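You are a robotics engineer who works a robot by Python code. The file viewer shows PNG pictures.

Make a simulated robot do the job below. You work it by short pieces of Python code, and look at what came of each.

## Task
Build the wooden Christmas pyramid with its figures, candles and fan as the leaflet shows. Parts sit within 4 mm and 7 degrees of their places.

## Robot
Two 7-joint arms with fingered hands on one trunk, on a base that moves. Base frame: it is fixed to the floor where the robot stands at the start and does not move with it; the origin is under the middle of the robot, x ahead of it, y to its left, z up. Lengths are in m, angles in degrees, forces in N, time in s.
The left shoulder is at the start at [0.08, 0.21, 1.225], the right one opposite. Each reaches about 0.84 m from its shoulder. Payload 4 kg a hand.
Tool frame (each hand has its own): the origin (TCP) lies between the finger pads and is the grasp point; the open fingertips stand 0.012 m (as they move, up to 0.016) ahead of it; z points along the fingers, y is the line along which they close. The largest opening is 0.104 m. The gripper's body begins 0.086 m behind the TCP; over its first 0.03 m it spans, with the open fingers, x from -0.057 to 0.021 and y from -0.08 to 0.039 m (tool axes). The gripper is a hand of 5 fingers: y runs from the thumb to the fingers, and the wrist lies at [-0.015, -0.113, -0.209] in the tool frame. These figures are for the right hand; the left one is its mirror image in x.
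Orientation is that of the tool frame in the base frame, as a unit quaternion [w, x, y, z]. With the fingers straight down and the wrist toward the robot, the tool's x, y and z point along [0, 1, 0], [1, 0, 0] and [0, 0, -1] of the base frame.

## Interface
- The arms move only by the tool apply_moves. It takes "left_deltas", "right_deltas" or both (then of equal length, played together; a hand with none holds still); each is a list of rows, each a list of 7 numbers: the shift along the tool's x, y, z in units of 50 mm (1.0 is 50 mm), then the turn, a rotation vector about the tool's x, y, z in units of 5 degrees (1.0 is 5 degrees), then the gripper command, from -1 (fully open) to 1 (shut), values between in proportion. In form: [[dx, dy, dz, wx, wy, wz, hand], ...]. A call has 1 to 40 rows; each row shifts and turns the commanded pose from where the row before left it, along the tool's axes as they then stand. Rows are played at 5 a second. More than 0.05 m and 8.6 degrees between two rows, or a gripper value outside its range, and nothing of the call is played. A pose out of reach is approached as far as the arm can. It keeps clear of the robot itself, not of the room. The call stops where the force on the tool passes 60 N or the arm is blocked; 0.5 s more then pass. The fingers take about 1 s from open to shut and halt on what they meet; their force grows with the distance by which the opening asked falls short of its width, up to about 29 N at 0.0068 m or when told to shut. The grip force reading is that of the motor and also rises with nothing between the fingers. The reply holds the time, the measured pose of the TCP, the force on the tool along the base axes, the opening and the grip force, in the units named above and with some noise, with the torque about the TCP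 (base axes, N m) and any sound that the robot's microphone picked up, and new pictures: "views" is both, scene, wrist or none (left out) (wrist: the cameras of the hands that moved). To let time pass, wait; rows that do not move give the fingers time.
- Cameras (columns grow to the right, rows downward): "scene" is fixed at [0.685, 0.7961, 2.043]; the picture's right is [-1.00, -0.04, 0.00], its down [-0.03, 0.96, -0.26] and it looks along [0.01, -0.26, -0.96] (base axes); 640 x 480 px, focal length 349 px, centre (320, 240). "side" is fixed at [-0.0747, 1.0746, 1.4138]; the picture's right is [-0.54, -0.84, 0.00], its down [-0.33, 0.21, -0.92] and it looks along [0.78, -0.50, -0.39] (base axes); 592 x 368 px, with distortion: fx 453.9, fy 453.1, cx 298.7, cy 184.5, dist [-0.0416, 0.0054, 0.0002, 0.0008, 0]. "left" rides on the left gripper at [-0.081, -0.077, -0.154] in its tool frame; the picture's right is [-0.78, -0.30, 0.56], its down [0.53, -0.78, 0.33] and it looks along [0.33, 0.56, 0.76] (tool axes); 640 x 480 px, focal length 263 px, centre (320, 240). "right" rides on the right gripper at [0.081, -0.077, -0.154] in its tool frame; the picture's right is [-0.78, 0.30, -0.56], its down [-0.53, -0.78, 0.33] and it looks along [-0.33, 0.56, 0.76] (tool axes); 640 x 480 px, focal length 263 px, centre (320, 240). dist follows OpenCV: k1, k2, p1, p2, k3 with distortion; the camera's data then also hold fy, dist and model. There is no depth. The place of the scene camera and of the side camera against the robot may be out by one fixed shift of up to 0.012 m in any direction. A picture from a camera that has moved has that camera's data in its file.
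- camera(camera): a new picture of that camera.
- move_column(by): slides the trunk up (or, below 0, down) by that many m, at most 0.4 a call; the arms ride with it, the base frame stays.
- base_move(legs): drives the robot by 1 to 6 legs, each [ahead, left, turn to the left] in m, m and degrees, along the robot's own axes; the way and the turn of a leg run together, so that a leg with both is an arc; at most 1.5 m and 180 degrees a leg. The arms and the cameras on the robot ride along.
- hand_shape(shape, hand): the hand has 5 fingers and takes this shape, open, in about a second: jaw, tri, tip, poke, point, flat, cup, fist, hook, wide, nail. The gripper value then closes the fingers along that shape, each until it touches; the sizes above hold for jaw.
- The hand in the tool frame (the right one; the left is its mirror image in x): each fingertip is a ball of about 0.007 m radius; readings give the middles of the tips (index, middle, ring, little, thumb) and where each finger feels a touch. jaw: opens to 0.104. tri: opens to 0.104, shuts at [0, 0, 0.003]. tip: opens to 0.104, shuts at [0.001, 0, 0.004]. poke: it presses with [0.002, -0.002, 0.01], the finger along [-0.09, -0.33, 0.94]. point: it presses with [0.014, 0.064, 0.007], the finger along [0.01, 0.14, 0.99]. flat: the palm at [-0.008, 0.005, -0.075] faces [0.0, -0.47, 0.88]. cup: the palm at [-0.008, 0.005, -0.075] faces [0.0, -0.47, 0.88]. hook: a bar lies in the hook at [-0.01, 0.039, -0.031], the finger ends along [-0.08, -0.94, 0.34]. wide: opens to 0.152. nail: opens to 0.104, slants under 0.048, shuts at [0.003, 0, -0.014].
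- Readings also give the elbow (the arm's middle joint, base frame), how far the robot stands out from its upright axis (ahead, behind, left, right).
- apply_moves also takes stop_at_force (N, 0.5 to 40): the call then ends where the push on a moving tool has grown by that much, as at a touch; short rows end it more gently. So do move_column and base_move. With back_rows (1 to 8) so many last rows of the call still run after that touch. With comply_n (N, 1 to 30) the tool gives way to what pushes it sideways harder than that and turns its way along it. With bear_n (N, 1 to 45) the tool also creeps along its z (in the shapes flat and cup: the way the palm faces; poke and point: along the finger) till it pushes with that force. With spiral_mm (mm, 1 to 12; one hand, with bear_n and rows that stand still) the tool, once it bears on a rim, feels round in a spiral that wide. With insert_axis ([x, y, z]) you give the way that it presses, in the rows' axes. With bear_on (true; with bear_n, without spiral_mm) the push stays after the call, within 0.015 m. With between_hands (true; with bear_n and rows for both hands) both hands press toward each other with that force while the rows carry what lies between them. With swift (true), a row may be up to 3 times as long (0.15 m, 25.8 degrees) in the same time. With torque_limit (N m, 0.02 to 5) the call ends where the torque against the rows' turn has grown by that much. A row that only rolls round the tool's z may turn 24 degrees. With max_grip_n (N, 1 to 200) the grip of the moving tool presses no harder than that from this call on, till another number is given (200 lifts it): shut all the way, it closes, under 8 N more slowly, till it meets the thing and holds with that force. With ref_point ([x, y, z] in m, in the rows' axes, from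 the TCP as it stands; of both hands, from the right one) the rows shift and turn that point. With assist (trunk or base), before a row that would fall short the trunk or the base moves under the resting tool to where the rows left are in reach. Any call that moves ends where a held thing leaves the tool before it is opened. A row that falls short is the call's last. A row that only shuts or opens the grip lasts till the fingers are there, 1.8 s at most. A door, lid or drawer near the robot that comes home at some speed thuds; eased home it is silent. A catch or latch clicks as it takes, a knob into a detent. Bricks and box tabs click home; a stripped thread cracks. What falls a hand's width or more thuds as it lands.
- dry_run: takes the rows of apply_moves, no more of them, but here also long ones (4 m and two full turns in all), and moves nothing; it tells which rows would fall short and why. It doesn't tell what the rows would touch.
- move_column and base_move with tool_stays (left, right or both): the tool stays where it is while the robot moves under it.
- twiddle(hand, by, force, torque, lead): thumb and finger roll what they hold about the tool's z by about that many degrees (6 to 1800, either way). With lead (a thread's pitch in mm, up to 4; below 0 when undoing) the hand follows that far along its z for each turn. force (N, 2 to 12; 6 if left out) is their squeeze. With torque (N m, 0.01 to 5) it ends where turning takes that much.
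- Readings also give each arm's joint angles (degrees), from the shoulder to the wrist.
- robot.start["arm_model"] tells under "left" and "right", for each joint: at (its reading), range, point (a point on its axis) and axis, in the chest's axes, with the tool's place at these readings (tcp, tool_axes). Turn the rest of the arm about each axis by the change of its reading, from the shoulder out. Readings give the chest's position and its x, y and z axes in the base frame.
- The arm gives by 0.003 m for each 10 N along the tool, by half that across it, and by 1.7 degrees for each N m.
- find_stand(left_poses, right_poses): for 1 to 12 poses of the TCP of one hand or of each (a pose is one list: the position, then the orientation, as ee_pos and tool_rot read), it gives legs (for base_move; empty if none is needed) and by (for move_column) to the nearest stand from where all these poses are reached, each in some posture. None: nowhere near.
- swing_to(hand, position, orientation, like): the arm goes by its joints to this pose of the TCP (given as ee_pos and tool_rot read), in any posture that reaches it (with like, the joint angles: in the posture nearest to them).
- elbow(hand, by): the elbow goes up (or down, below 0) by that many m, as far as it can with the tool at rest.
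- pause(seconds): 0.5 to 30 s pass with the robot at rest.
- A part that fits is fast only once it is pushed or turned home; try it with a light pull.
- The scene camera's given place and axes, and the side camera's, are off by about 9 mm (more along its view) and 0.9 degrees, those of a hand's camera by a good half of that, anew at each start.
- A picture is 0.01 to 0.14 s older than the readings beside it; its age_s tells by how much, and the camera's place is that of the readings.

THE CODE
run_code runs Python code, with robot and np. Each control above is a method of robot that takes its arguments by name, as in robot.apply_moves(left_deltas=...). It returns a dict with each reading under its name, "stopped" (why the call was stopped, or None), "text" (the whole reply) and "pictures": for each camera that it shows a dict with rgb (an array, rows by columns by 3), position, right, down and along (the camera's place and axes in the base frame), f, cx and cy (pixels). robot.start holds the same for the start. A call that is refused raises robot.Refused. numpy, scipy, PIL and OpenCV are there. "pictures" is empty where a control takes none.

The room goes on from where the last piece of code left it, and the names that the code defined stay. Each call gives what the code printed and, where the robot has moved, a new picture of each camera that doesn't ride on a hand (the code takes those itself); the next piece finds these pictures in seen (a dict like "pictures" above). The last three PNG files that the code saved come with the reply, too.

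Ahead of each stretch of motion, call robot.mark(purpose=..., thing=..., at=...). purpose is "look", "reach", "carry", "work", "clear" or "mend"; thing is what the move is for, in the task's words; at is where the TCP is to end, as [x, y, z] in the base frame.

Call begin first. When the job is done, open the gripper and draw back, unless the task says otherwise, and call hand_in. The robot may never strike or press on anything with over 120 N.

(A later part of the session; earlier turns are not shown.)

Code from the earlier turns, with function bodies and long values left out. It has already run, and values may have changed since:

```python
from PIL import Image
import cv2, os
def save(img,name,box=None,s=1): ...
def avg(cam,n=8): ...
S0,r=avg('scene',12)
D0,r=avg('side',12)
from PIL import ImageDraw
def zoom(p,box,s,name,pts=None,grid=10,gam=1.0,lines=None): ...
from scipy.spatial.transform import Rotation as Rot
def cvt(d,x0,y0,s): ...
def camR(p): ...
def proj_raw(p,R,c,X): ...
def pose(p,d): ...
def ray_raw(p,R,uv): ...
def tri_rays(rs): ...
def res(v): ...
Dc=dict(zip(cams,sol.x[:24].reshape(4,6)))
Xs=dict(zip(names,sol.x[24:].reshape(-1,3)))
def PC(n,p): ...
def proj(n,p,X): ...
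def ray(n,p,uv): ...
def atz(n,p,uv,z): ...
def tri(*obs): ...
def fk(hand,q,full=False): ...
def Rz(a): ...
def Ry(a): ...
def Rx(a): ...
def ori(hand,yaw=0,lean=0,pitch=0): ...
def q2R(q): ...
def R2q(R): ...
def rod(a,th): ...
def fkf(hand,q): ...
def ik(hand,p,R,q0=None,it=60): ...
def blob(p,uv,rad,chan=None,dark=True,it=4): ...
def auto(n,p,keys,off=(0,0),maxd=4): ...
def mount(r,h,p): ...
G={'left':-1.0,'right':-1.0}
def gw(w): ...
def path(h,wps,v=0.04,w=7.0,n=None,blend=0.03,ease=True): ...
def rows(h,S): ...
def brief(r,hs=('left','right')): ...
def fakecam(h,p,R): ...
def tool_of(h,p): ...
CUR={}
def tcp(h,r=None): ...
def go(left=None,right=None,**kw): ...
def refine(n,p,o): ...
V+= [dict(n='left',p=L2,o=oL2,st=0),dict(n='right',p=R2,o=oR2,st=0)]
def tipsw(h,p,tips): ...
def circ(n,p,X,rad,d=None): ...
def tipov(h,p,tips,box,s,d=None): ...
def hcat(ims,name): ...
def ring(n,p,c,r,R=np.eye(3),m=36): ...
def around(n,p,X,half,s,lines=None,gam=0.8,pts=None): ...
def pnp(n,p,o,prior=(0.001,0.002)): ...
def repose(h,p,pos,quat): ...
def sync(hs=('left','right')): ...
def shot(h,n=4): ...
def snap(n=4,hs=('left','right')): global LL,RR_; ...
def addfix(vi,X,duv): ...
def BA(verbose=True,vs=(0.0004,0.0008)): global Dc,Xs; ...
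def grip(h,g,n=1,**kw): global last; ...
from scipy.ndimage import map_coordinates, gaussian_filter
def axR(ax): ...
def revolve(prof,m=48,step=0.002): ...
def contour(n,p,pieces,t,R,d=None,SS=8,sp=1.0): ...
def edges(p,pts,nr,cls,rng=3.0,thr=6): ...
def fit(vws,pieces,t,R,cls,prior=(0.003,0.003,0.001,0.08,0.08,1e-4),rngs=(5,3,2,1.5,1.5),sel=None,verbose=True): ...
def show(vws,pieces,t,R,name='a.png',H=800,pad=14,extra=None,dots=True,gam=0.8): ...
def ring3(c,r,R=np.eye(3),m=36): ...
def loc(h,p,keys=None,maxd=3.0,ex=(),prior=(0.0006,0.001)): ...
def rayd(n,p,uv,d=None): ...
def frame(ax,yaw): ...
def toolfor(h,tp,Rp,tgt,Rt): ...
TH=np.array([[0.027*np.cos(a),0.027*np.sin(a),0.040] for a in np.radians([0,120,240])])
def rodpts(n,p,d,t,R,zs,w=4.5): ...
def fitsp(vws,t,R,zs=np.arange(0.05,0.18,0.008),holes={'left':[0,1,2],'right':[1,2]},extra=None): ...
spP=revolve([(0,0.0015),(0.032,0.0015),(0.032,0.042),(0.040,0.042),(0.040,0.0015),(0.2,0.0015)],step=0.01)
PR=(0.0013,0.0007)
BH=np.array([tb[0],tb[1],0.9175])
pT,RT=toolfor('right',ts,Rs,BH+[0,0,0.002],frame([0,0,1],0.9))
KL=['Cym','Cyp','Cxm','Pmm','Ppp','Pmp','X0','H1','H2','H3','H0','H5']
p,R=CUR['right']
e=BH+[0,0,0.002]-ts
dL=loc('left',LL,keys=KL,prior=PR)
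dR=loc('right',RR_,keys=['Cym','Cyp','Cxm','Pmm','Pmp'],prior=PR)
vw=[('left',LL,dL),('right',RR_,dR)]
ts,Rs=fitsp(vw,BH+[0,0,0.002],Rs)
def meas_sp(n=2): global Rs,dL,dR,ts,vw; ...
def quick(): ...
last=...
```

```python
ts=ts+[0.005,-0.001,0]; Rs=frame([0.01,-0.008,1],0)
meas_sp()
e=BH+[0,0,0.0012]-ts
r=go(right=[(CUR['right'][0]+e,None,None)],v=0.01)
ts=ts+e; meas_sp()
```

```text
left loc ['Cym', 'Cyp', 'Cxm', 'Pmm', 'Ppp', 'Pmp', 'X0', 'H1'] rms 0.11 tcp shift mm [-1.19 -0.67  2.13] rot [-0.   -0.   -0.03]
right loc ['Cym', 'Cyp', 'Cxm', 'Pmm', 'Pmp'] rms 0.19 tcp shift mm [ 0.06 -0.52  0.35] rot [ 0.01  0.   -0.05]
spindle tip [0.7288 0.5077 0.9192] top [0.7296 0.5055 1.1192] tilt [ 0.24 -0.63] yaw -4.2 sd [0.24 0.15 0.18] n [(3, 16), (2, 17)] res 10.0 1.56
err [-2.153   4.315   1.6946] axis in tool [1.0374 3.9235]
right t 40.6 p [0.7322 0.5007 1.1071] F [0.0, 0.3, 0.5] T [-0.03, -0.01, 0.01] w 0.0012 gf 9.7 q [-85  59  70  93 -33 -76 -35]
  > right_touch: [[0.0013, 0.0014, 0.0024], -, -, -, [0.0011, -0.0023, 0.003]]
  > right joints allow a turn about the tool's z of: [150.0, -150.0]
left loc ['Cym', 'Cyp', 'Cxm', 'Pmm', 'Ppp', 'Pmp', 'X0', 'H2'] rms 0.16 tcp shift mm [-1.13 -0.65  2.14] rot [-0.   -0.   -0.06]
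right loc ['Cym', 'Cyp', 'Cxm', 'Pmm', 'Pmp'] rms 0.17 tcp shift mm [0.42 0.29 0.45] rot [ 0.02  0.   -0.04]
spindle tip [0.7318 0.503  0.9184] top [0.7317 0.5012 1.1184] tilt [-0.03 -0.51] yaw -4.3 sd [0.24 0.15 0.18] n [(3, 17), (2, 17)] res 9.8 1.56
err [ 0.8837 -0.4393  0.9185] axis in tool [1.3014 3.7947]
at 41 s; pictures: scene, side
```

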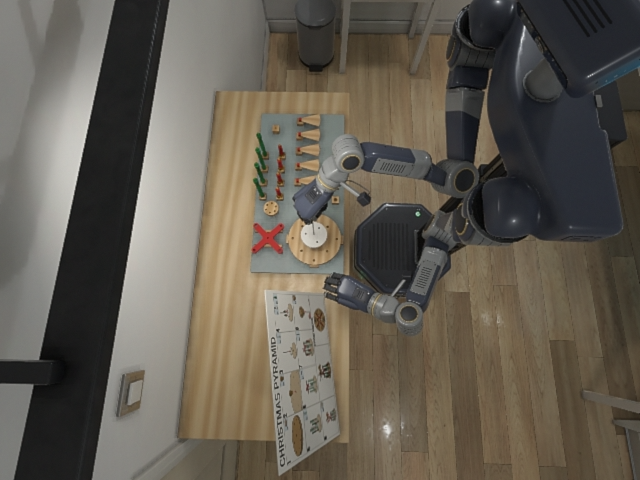

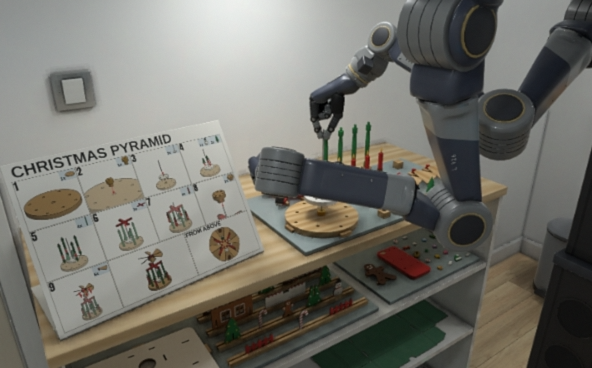

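```python
snap(6); vw=[('left',LL,dL),('right',RR_,dR)]
for n,p,d in vw:
    ps=pose(p,Dc[n]+d)
    for i in range(3):
        uv=proj_raw(p,*ps,ts+Rs@TH[i]); b_=blob(p,uv,4.2); print(n,i,uv,None if b_ is None else np.array(b_)-uv)
show(vw,revolve([(0.031,0.042),(0.040,0.042)]),ts,Rs,dots=False,extra=[ring3(ts+Rs@X,0.003) for X in TH]+[np.array([ts,ts+Rs@[0,0,0.1]])])
```

```text
left 0 [428.4556 194.8344] [-0.026   0.0278]
left 1 [435.916  213.9188] [-0.0606  0.0705]
left 2 [467.4154 185.3964] [ 0.1764 -0.0665]
right 0 [266.9111 317.8483] [-0.2559 -0.5607]
right 1 [229.1616 310.7929] [-0.0539 -0.0983]
right 2 [242.2776 351.1691] [ 0.0761 -0.0386]
at 41 s; pictures: a.png
```

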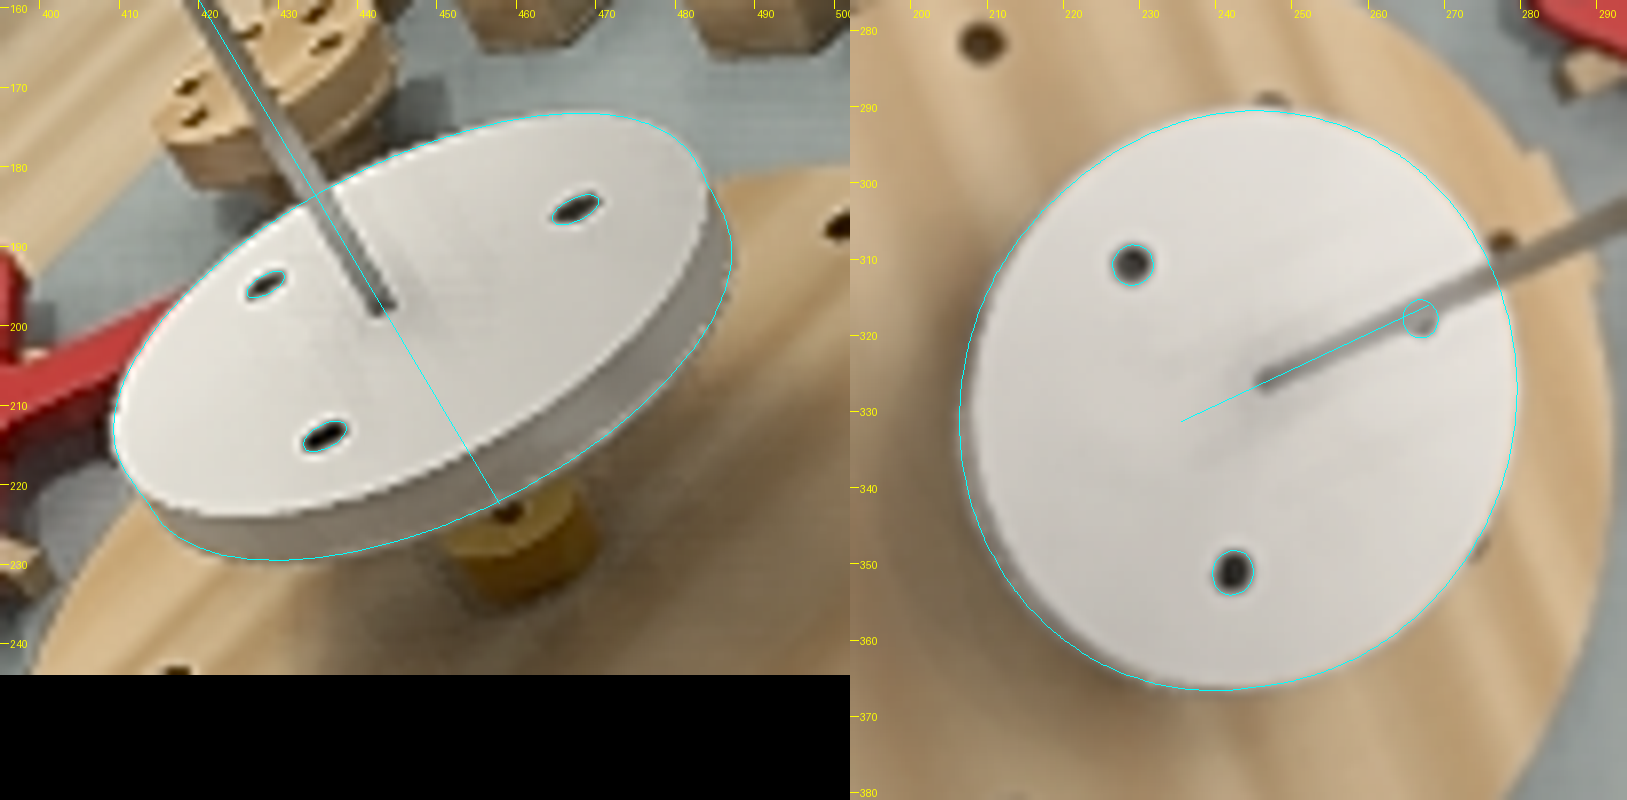

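```python
def steps(h,dps,g=None,**kw):
    """small world-axis steps, one row each"""
    global last
    sync(); R=CUR[h][1]; g=G[h] if g is None else g
    r=robot.apply_moves(**{h+'_deltas':[[*map(float,R.T@np.array(d)/0.05),0,0,0,g] for d in dps]},**kw); last=r; G[h]=g; sync(); brief(r,[h]); return r
r=steps('right',[[-0.001,0.0004,-0.0003],[0,0,-0.002],[0,0,-0.002]],stop_at_force=3)
ts=ts+[-0.001,0.0004,-0.003]; meas_sp()
```

```text
right t 41.5 p [0.7313 0.5018 1.1026] F [-0.5, 0.0, -0.7] T [0.02, 0.01, 0.04] w 0.0012 gf 10.0 q [-86  59  70  93 -33 -76 -35]
  > right_touch: [[0.0014, 0.001, 0.0033], -, -, -, [0.0008, -0.0027, 0.0029]]
  > right joints allow a turn about the tool's z of: [150.0, -150.0]
left loc ['Cym', 'Cyp', 'Cxm', 'Pmm', 'Ppp', 'Pmp', 'X0', 'H2'] rms 0.15 tcp shift mm [-1.15 -0.67  2.15] rot [-0.   -0.01 -0.06]
right loc ['Cym', 'Cyp', 'Cxm', 'Pmm', 'Pmp'] rms 0.16 tcp shift mm [ 0.36 -1.08  0.45] rot [ 0.    0.   -0.03]
spindle tip [0.7309 0.5032 0.914 ] top [0.7315 0.5007 1.1139] tilt [ 0.16 -0.71] yaw -4.3 sd [0.23 0.15 0.17] n [(3, 17), (2, 15)] res 3.9 0.7
err [-0.0685 -0.1735 -3.5389] axis in tool [1.0182 3.8109]
at 42 s; pictures: scene, side
```

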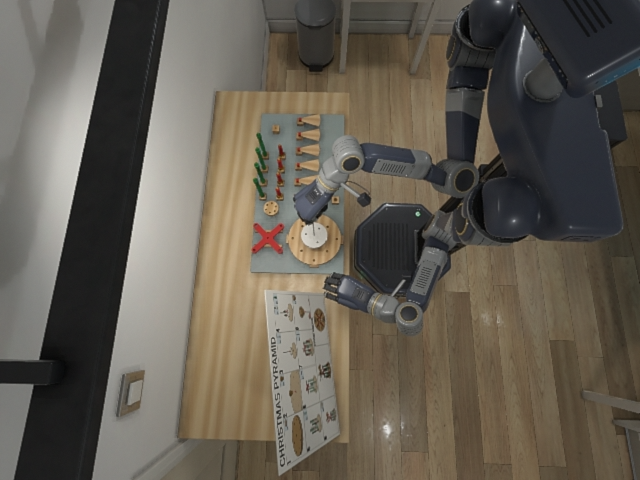

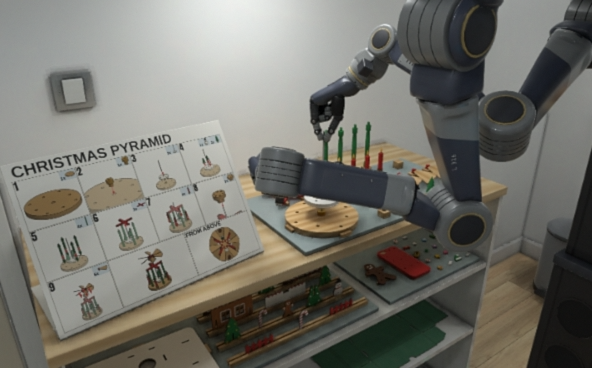

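```python
p,R=CUR['right']; top=ts+Rs@[0,0,0.19]; e=np.r_[BH[:2]-top[:2],0]
R2_=Rz(5.0)@R; gp=p+R@np.array([0.001,-0.0008,0.003]); p2=gp+e-R2_@np.array([0.001,-0.0008,0.003])
r=go(right=[(p2+[0,0,-0.004],R2_,None),(p2+[0,0,-0.018],None,None)],v=0.0018,blend=0,ease=False,stop_at_force=4)
ts=BH+[0,0,-0.0035]+[0,0,CUR['right'][0][2]-p[2]]; Rs=frame([0,0,1],0.7); meas_sp(4)
```

```text
right t 44.0 p [0.732  0.5059 1.0856] F [0.5, -0.5, 1.8] T [-0.04, 0.01, 0.02] w 0.0004 gf 10.6 q [-85  57  72  92 -28 -75 -40]
  > right_touch: [[0.0005, 0.0019, 0.0023], -, -, -, [0.0011, -0.0018, 0.0029]]
  > right joints allow a turn about the tool's z of: [150.0, -140.0]
left loc ['Cym', 'Cyp', 'Cxm', 'Pmm', 'Ppp', 'Pmp', 'X0', 'H2'] rms 0.16 tcp shift mm [-0.97 -0.66  2.11] rot [-0.01 -0.01 -0.07]
right loc ['Cym', 'Cyp', 'Cxm', 'Pmm', 'Pmp'] rms 0.11 tcp shift mm [-0.25 -1.41  0.43] rot [-0.    0.   -0.02]
spindle tip [0.724  0.5035 0.9151] top [0.7361 0.5043 1.1148] tilt [3.48 0.24] yaw 11.3 sd [0.5  0.23 0.34] n [(3, 15), (2, 13)] res 34.1 9.43
err [-6.9741  0.0416 -2.3692] axis in tool [-0.5649  7.0966]
at 44 s; pictures: scene, side
```

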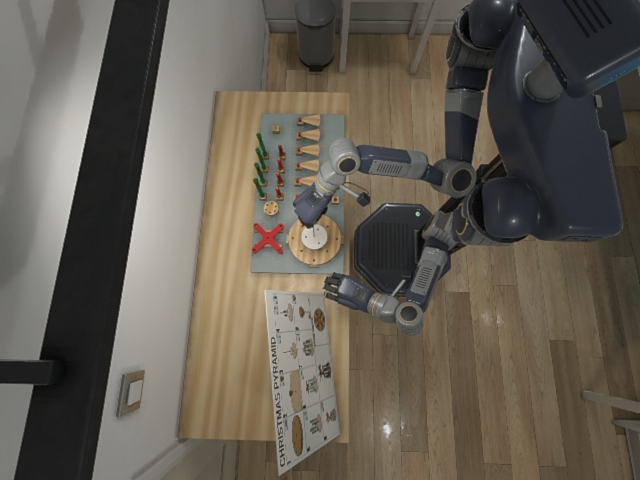

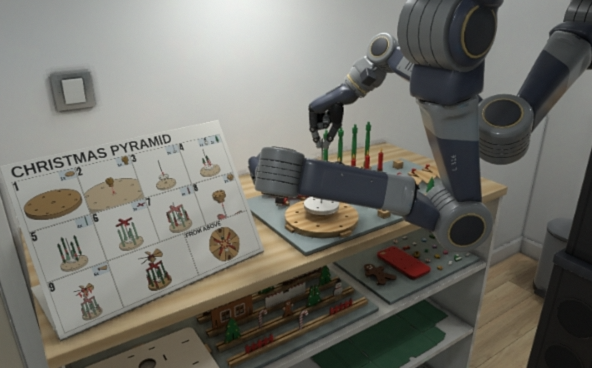

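```python
ts0=BH+[0,0,-0.017]; Rs0=frame([0,0,1],0.7)
show(vw,spP,ts0,Rs0,dots=False,extra=[ring3(ts0+Rs0@X,0.003) for X in TH],H=1000,pad=20)
```

```text
at 44 s; pictures: a.png
```

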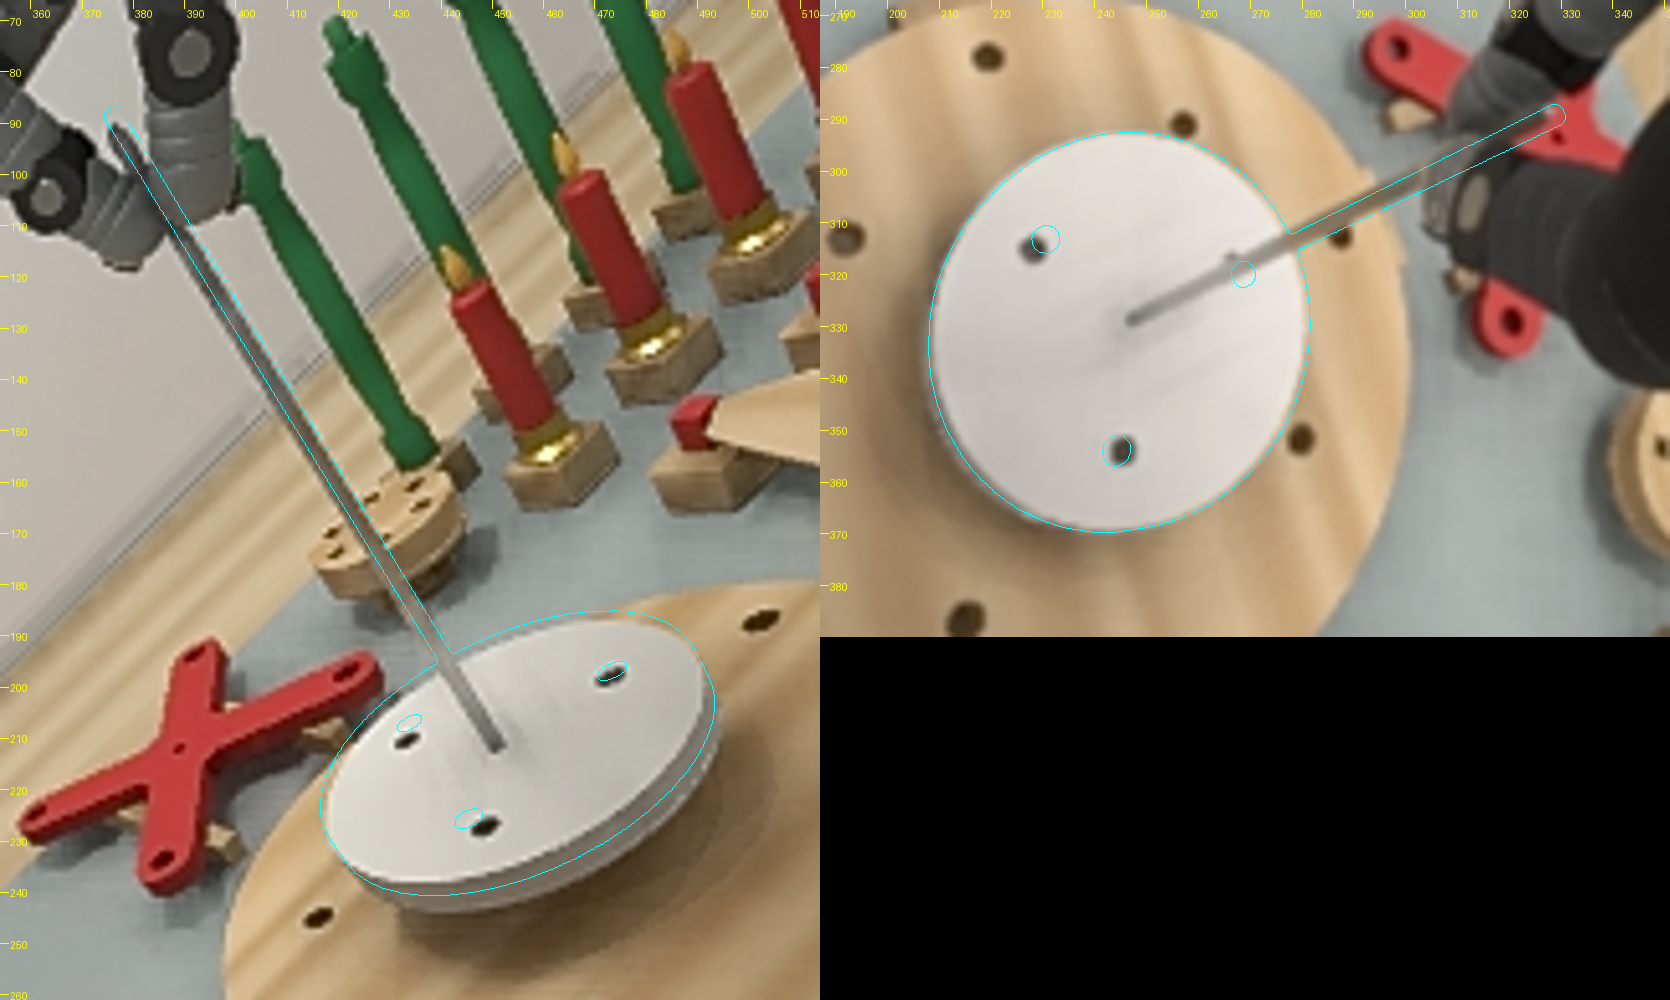

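```python
ts,Rs=fitsp(vw,BH+[0,0,-0.020],frame([0,0,1],6)); print((ts-BH)*1000)
robot.mark(purpose='work',thing='spindle with turntable',at=[0.731,0.504,1.083])
p,R=CUR['right']; gp=p+R@np.array([0.001,0,0.003]); R2_=Rz(-4.0)@R; p2=gp-R2_@np.array([0.001,0,0.003])
r=go(right=[(p2+[0,0,-0.005],R2_,None)],v=0.0012,blend=0,ease=False,stop_at_force=5)
Rs=frame([0,0,1],2); meas_sp(4)
```

```text
spindle tip [0.7308 0.5036 0.8974] top [0.7316 0.5043 1.0973] tilt [0.24 0.21] yaw 6.1 sd [0.22 0.14 0.18] n [(3, 17), (2, 13)] res 1.4 0.4
[ -0.1527   0.1574 -20.1497]
right t 45.3 p [0.7318 0.5063 1.0821] F [-0.3, 0.2, 5.2] T [0.01, -0.02, 0.01] w 0.0006 gf 10.0 q [-86  57  72  92 -30 -73 -36]
  > right_touch: [[0.0008, 0.002, 0.0036], -, -, -, [0.0008, -0.0012, 0.0023]]
  > right joints allow a turn about the tool's z of: [150.0, -140.0]
left loc ['Cym', 'Cyp', 'Cxm', 'Pmm', 'Ppp', 'Pmp', 'X0', 'H1'] rms 0.12 tcp shift mm [-1.34 -0.72  2.22] rot [-0.   -0.   -0.01]
right loc ['Cym', 'Cyp', 'Cxm', 'Pmm', 'Pmp'] rms 0.09 tcp shift mm [-0.72 -1.16  0.68] rot [-0.    0.    0.01]
spindle tip [0.7308 0.5034 0.8973] top [0.732  0.5056 1.0973] tilt [0.36 0.65] yaw 3.9 sd [0.25 0.16 0.21] n [(3, 16), (2, 15)] res 5.3 1.13
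err [ -0.1822  -0.0474 -20.1721] axis in tool [1.8963 5.4753]
at 45 s; pictures: scene, side
```

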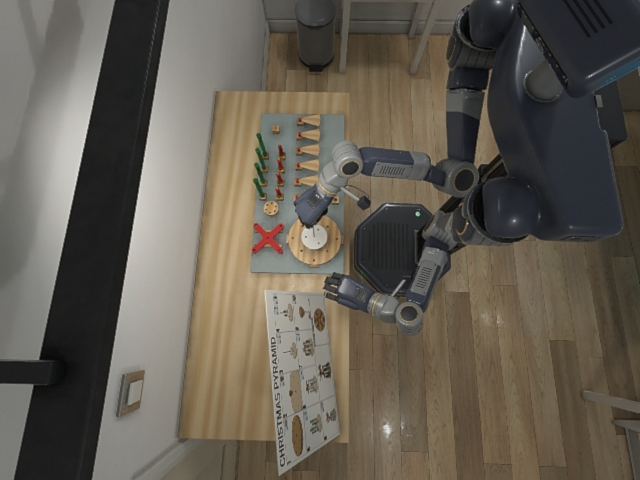

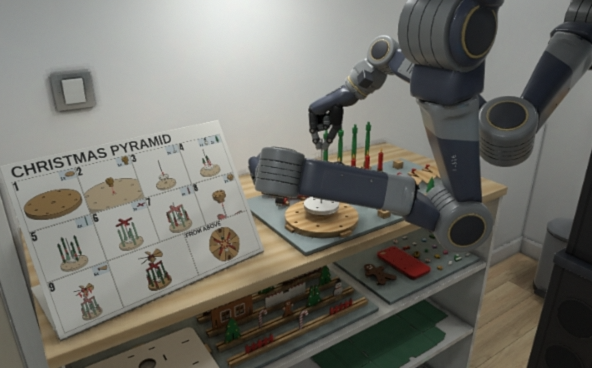

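```python
r=grip('right',1.0,n=5,bear_n=10,max_grip_n=24)
meas_sp(4)
save(RR_['rgb'],'a.png',None,2)
```

```text
right t 46.5 p [0.7322 0.5061 1.0813] F [-0.5, 0.0, 8.8] T [0.08, 0.0, 0.0] w 0.0002 gf 24.3 q [-86  56  72  92 -30 -73 -36]
  > left_mean force: [-0.31, -0.04, -0.37]
  > right_mean force: [0.03, 0.2, 7.35]
  > right_touch: [[0.0009, 0.0034, 0.0031], -, -, -, [-0.0002, -0.0012, 0.0028]]
  > right joints allow a turn about the tool's z of: [150.0, -140.0]
  tips [[0.0015, 0.0066, 0.0044], [0.0006, -0.0055, 0.0021]]
left loc ['Cym', 'Cyp', 'Cxm', 'Pmm', 'Ppp', 'Pmp', 'X0', 'H1'] rms 0.10 tcp shift mm [-1.19 -0.8   2.19] rot [ 0.   -0.   -0.01]
right loc ['Cym', 'Cyp', 'Cxm', 'Pmm', 'Pmp'] rms 0.14 tcp shift mm [-0.93 -0.37  0.63] rot [ 0.01  0.01 -0.03]
spindle tip [0.7308 0.5033 0.8973] top [0.7321 0.5062 1.0973] tilt [0.36 0.83] yaw 3.7 sd [0.25 0.15 0.19] n [(3, 16), (2, 14)] res 4.6 0.85
err [ -0.154   -0.1214 -20.1664] axis in tool [2.0803 5.7048]
at 47 s; pictures: scene, side, a.png
```

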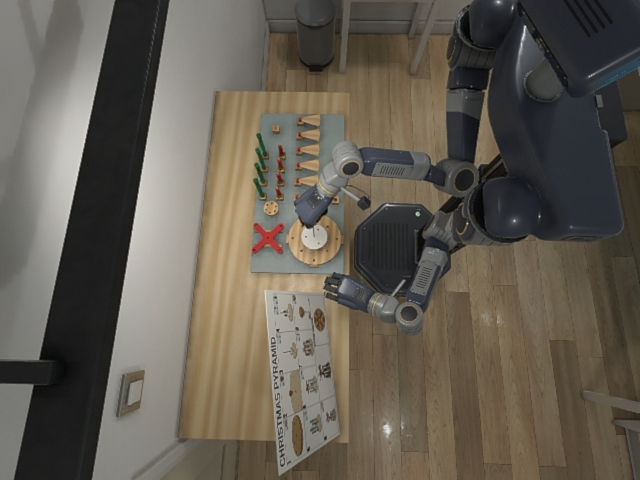

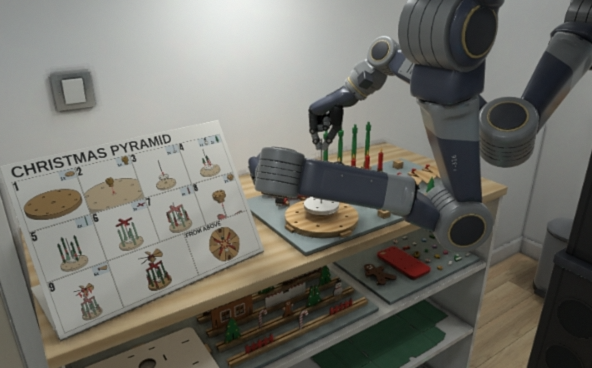

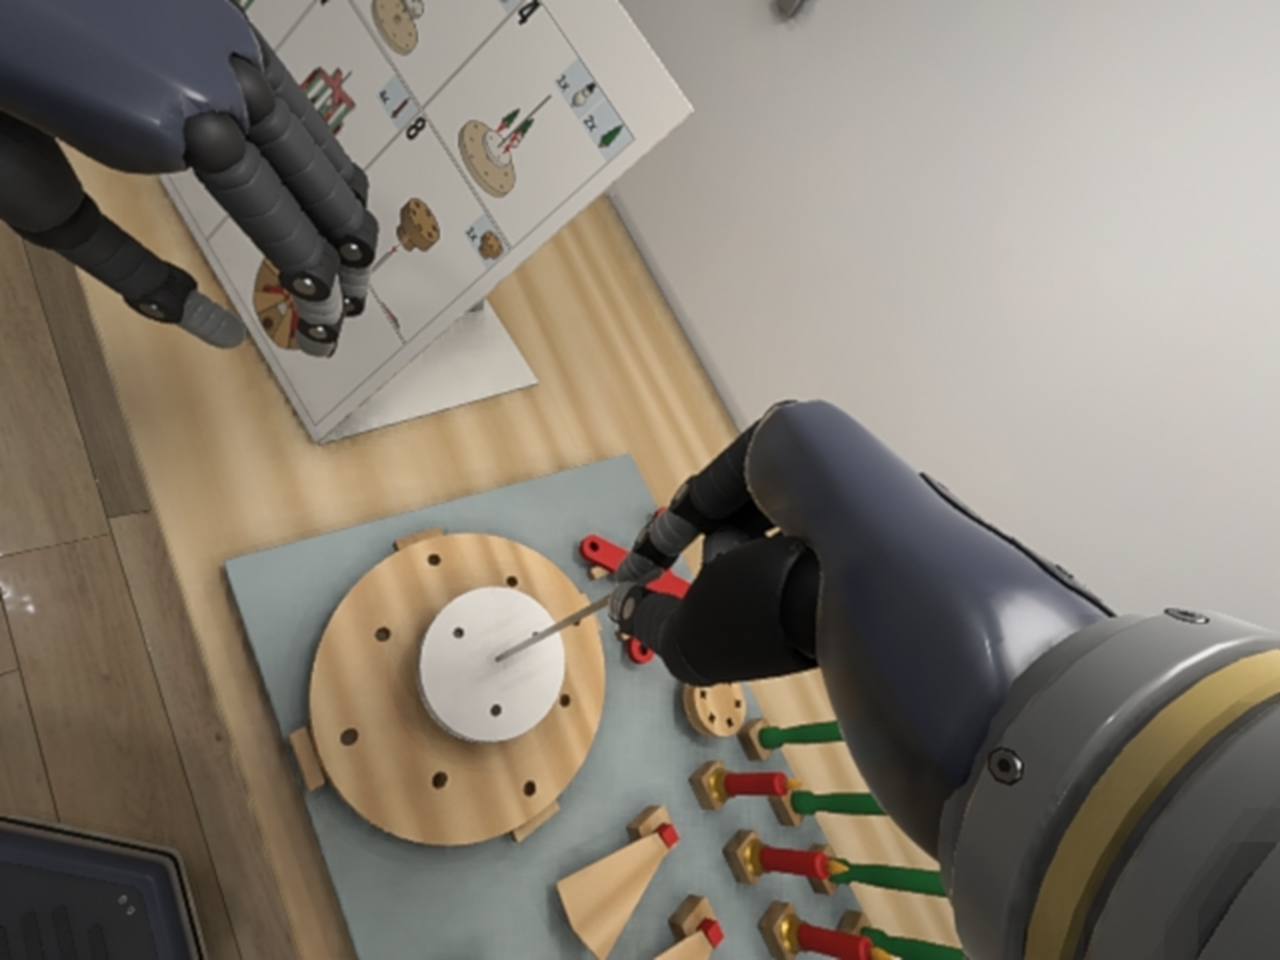

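```python
R5=shot('right',12); d5=dR; L1=V[4]['p']
TR=tri_rays([rayd('right',R5,(345.0,54.8),d5),rayd('left',L1,(378.6,222.3)),rayd('side',D0,(217.6,120))])
BR=tri_rays([rayd('right',R5,(159.5,220.5),d5),rayd('left',L1,(477.8,329.2)),rayd('left',V[6]['p'],(387,366))])
BL=tri_rays([rayd('left',L1,(314,435)),rayd('side',D0,(60,339)),rayd('scene',S0,(340,433.5))])
print(TR,BR,BL)
ex=(BR-BL); ex[2]=0; ex/=np.linalg.norm(ex); ey=(BR-TR); ey-=ex*(ey@ex); ey/=np.linalg.norm(ey)
def ortho(n,p,d,o,ex,ey,w,h,res):
    xx,yy=np.meshgrid(np.arange(w)+0.5,np.arange(h)+0.5); X=o+(xx[...,None]*ex+yy[...,None]*ey)*res
    uv=proj_raw(p,*pose(p,Dc[n] if d is None else Dc[n]+d),X).astype(np.float32)-0.5
    return Image.fromarray(cv2.remap(p['rgb'],uv[...,0],uv[...,1],cv2.INTER_CUBIC))
o=TR-0.115*ex+0.025*ey
hcat([ortho('right',R5,d5,o,ex,ey,880,800,0.000125),ortho('left',L1,None,o,ex,ey,880,800,0.000125)],'a.png')
o=TR-0.215*ex+0.025*ey
ortho('right',R5,d5,o,ex,ey,1400,1300,0.00015).save('b.png')
```

```text
[0.8418 0.705  1.1449] [0.6952 0.682  0.8826] [0.6303 1.0951 0.8837]
at 47 s; pictures: a.png, b.png
```

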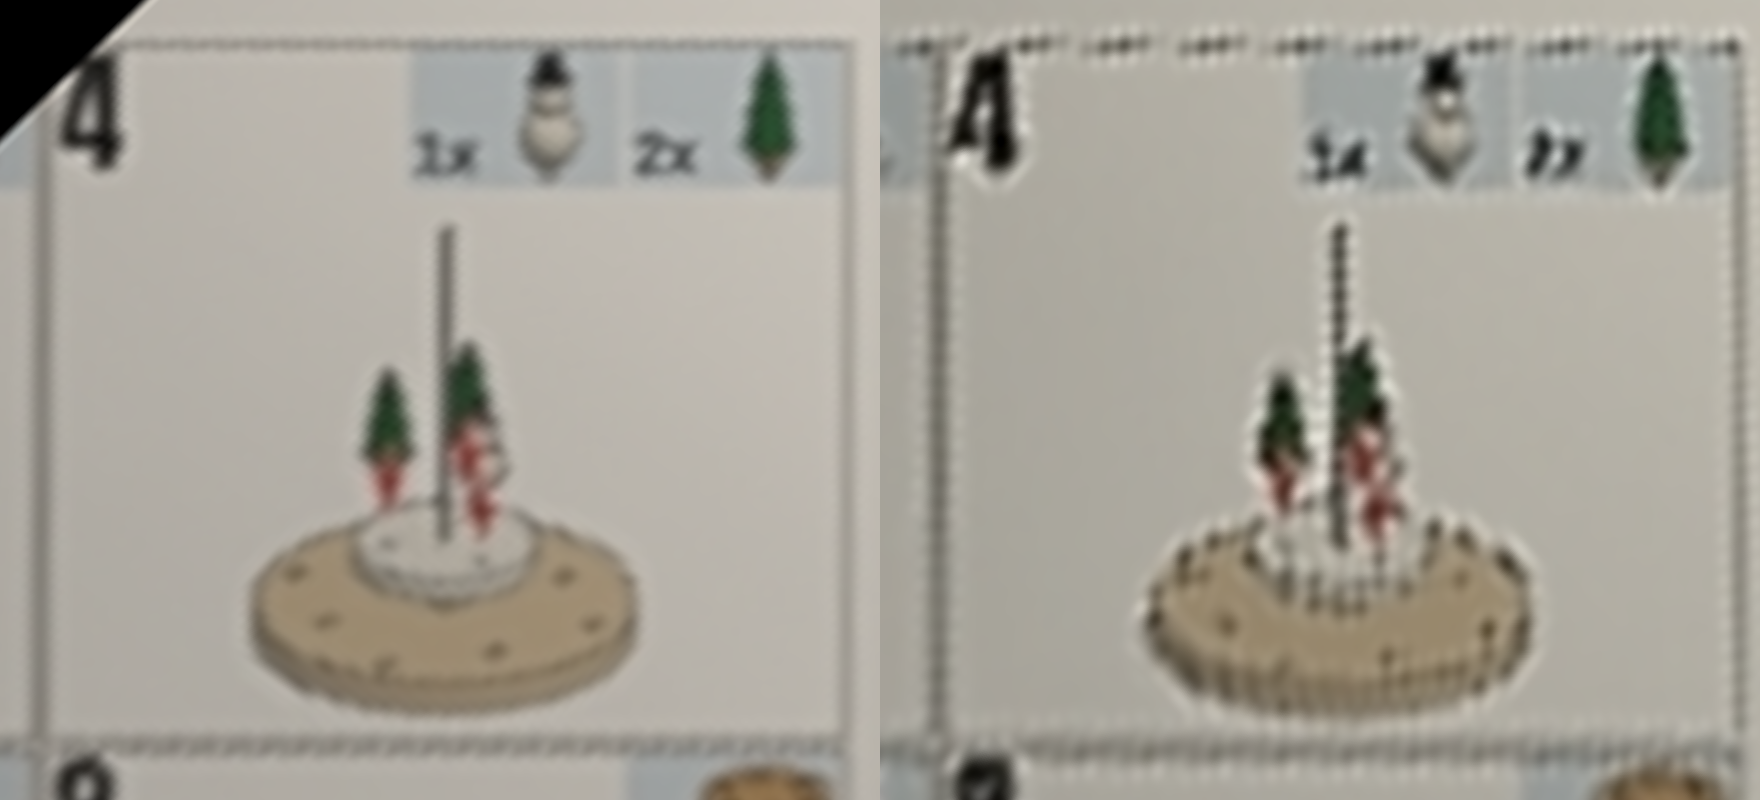

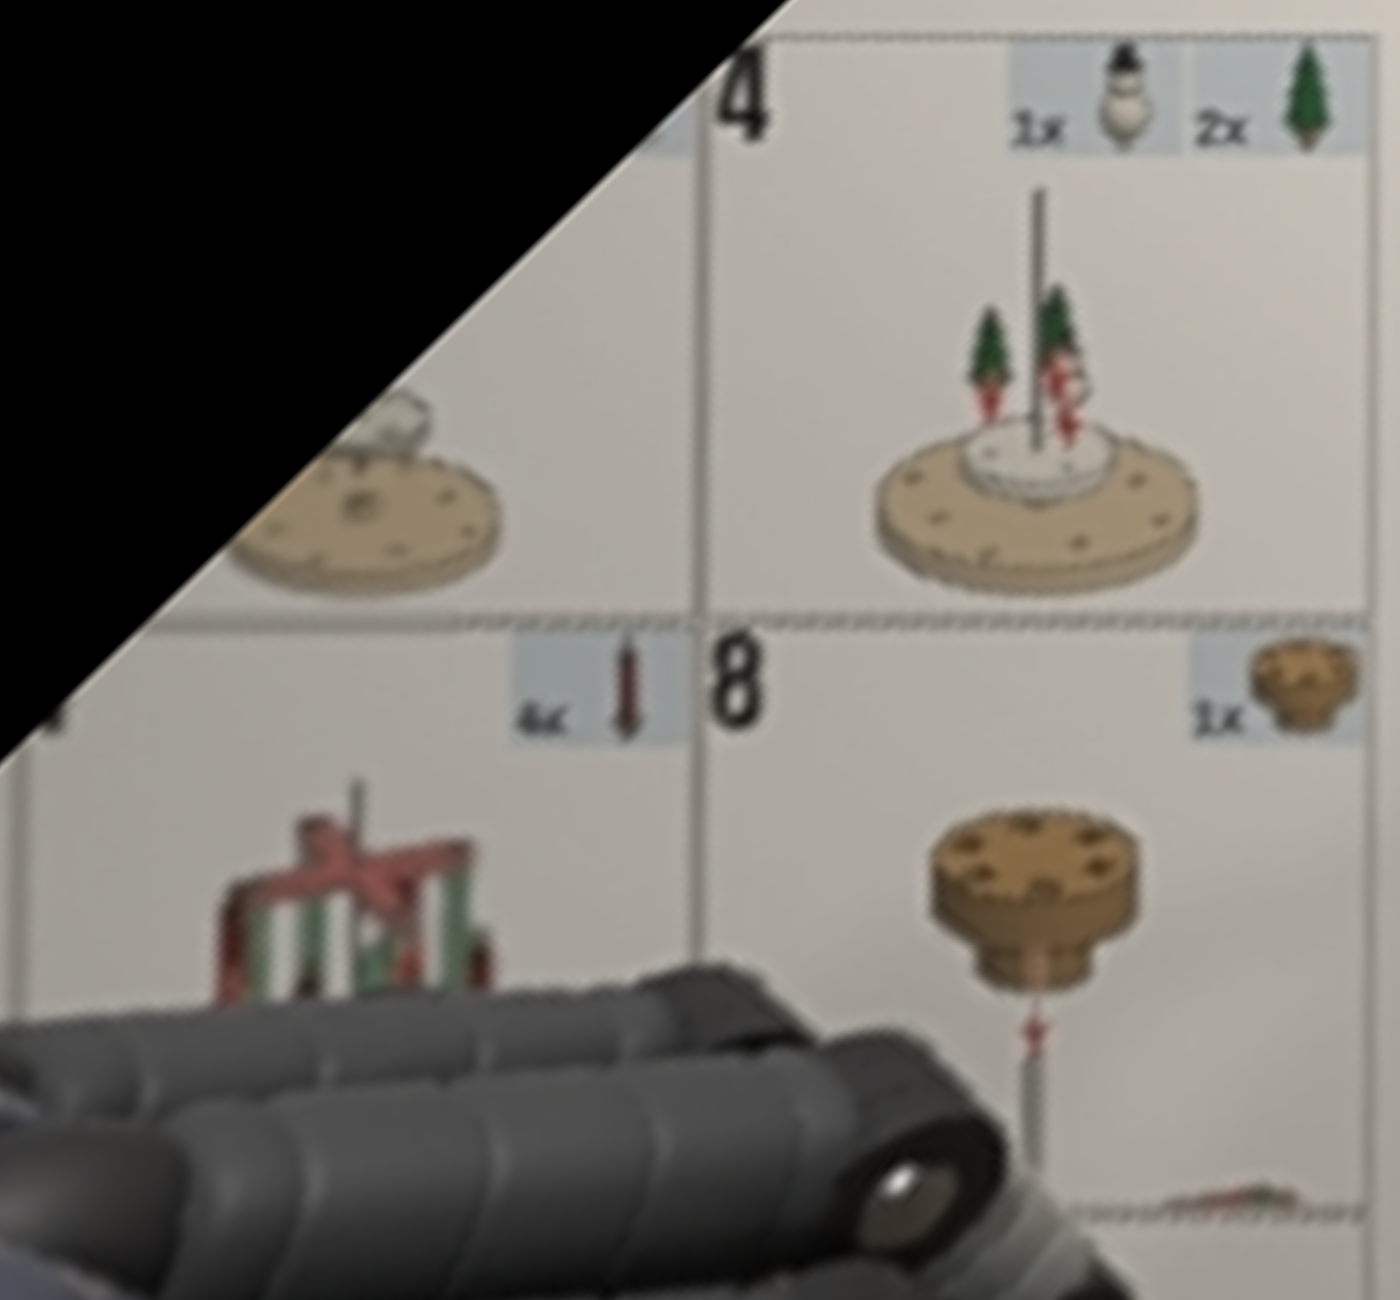

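```python
def side_ortho(n,p,d,base,w,h,res,z0=-0.005,grid=0.005):
    R,c=pose(p,Dc[n] if d is None else Dc[n]+d); v=np.array(base)-c; v[2]=0; v/=np.linalg.norm(v); ex=np.array([v[1],-v[0],0])
    W_,H_=int(w/res),int(h/res); o=np.array(base)-ex*w/2+[0,0,h+z0]
    im=ortho(n,p,d,o,ex,np.array([0,0,-1.]),W_,H_,res); im=Image.fromarray((255*(np.array(im)/255.)**0.7).astype(np.uint8)); dr=ImageDraw.Draw(im)
    for z in np.arange(np.ceil(z0/grid)*grid,h+z0,grid):
        Y=(h+z0-z)/res; dr.line([(0,Y),(12,Y)],fill=(255,255,0)); dr.line([(W_/2-3,Y),(W_/2+3,Y)],fill=(255,255,0)); dr.text((14,Y-5),'%d'%round(z*1000),fill=(255,255,0))
    for x in np.arange(-0.015,0.0151,0.005): X=(w/2+x)/res; dr.line([(X,H_-12),(X,H_)],fill=(255,255,0))
    dr.text((W_-60,3),'el %.0f'%np.degrees(np.arctan2(c[2]-base[2]-h/2,np.hypot(*(c[:2]-base[:2])))),fill=(255,255,0))
    return im
def vd(i):
    v=V[i]; R,c=v['pose']; R0_=camR(v['p']); return (v['n'],v['p'],np.r_[R0_.T@(c-np.array(v['p']['position'])),Rot.from_matrix(R0_.T@R).as_rotvec()]-Dc[v['n']])
ZB=0.9076
sn=np.r_[Xs['hat'][:2],ZB]; t1=np.r_[Xs['tree1'][:2],ZB]; t2=np.r_[Xs['tree2'][:2],ZB]; print(Xs['hat'],Xs['tree1'],Xs['tree2'])
hcat([side_ortho(*vd(i),sn,0.036,0.07,0.00009,-0.015) for i in (1,3,2,8)],'a.png')
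hcat([side_ortho(*vd(i),t2,0.036,0.075,0.00009,-0.015) for i in (1,3,2,6)],'b.png')
```

```text
[0.6665 0.2523 0.9488] [0.6673 0.1966 0.9611] [0.6655 0.3067 0.9611]
at 47 s; pictures: a.png, b.png
```

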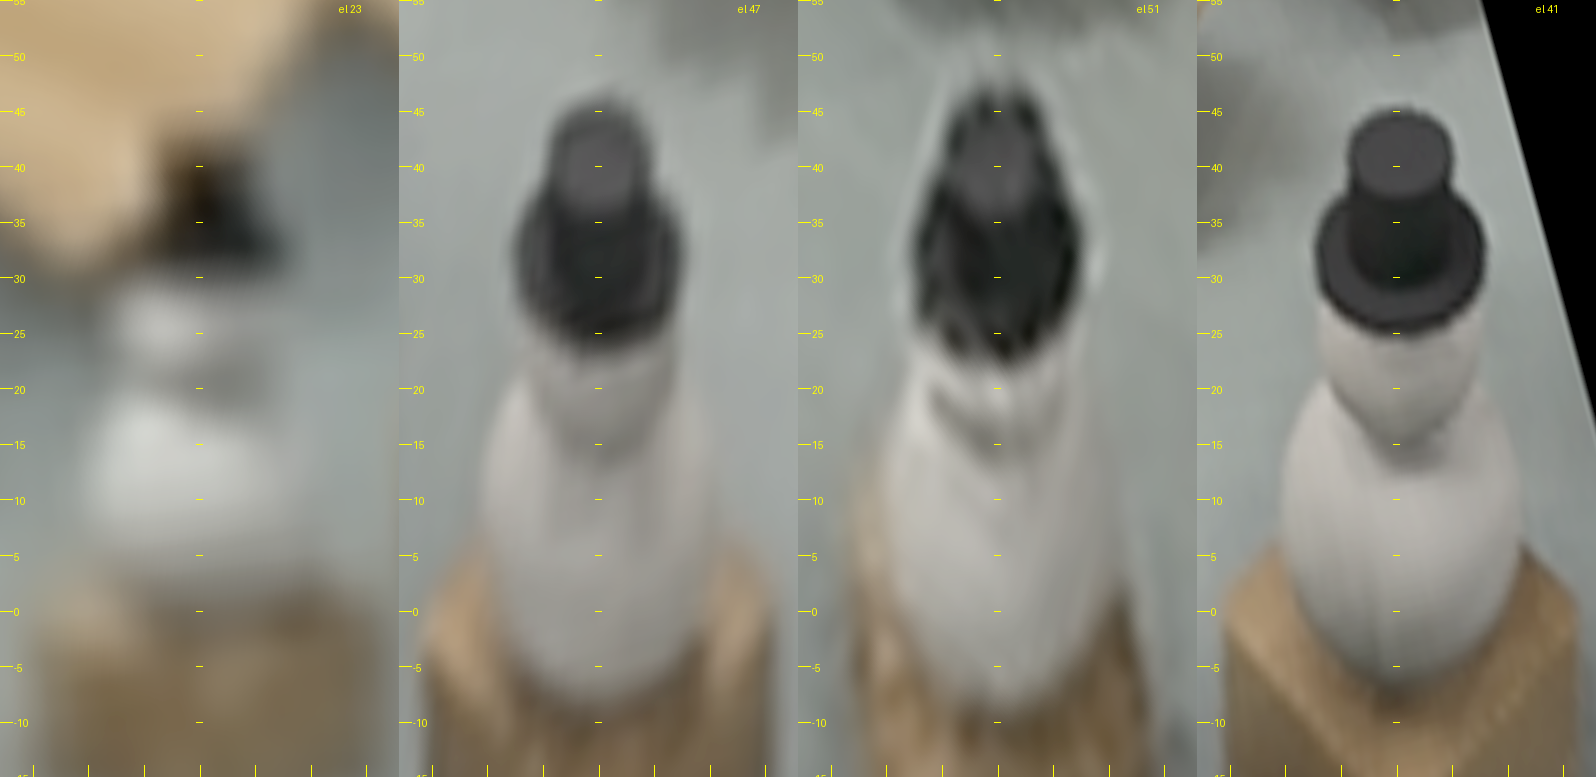

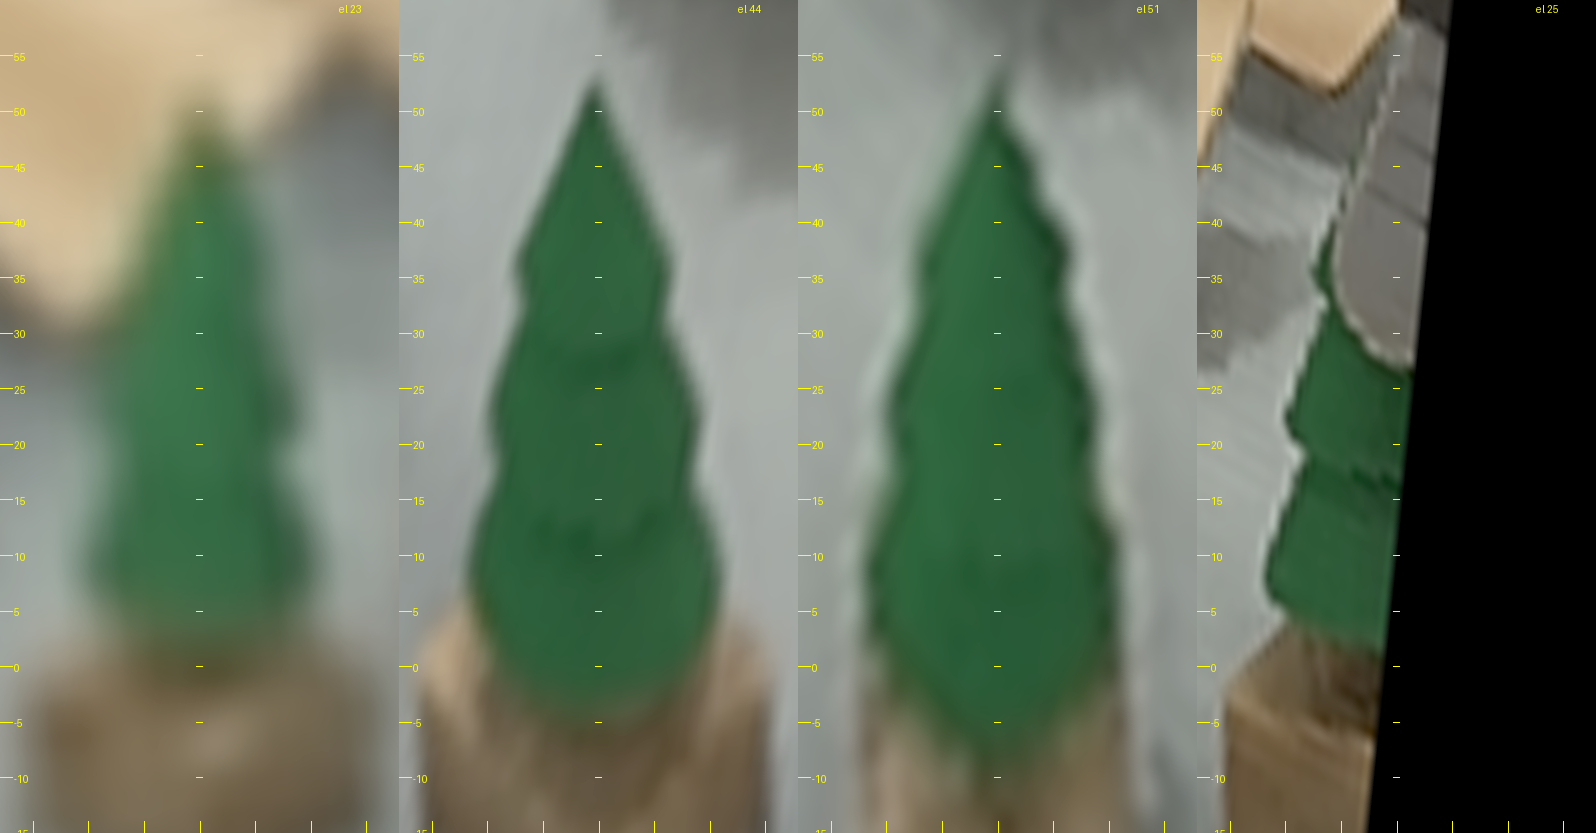

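```python
def PIN(h): return np.array([0.0007 if h=='right' else -0.0007,0.0005,0.003])
def at(h,P,R): return np.array(P,float)-R@PIN(h)
robot.mark(purpose='clear',thing='spindle with turntable',at=[0.75,0.48,1.10])
p,R=CUR['right']
r=go(right=[(p+[0,0,0.002],None,gw(0.022))],max_grip_n=12)
R1_=ori('right',30,10); P1=t1+[0,0,0.032]
robot.mark(purpose='reach',thing='tree',at=list(at('right',P1,R1_)))
W=[(p-R[:,0]*0.035+[0,0,0.012],None,None),([0.72,0.33,1.06],None,gw(0.030)),(at('right',P1+[0,0,0.045],R1_),R1_,None),(at('right',P1,R1_),R1_,None)]
go(right=W,dry=True)
r=go(right=W,blend=0.02)
snap(6)
save(RR_['rgb'],'a.png',None,2); save(LL['rgb'],'b.png',(300,20,640,320),4)
```

```text
right t 47.3 p [0.7305 0.5051 1.0777] F [-0.3, 0.6, -0.1] T [-0.03, -0.01, -0.01] w 0.0133 gf 0.0 q [-86  56  72  92 -30 -72 -36]
  > right joints allow a turn about the tool's z of: [150.0, -140.0]
12 rows; every row is in reach
right fingertips at the last pose, as now bent (base frame): [[0.683, 0.204, 0.939], [0.676, 0.178, 0.994], [0.682, 0.161, 0.998], [0.687, 0.151, 1.001], [0.655, 0.187, 0.939]]
right t 50.2 p [0.6701 0.1948 0.9419] F [0.8, -0.3, -0.6] T [-0.02, 0.01, 0.0] w 0.0312 gf 0.1 q [-72  34 113 108   8 -93 -72]
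  > right joints allow a turn about the tool's z of: [80.0, -50.0]
at 50 s; pictures: scene, side, a.png, b.png
```

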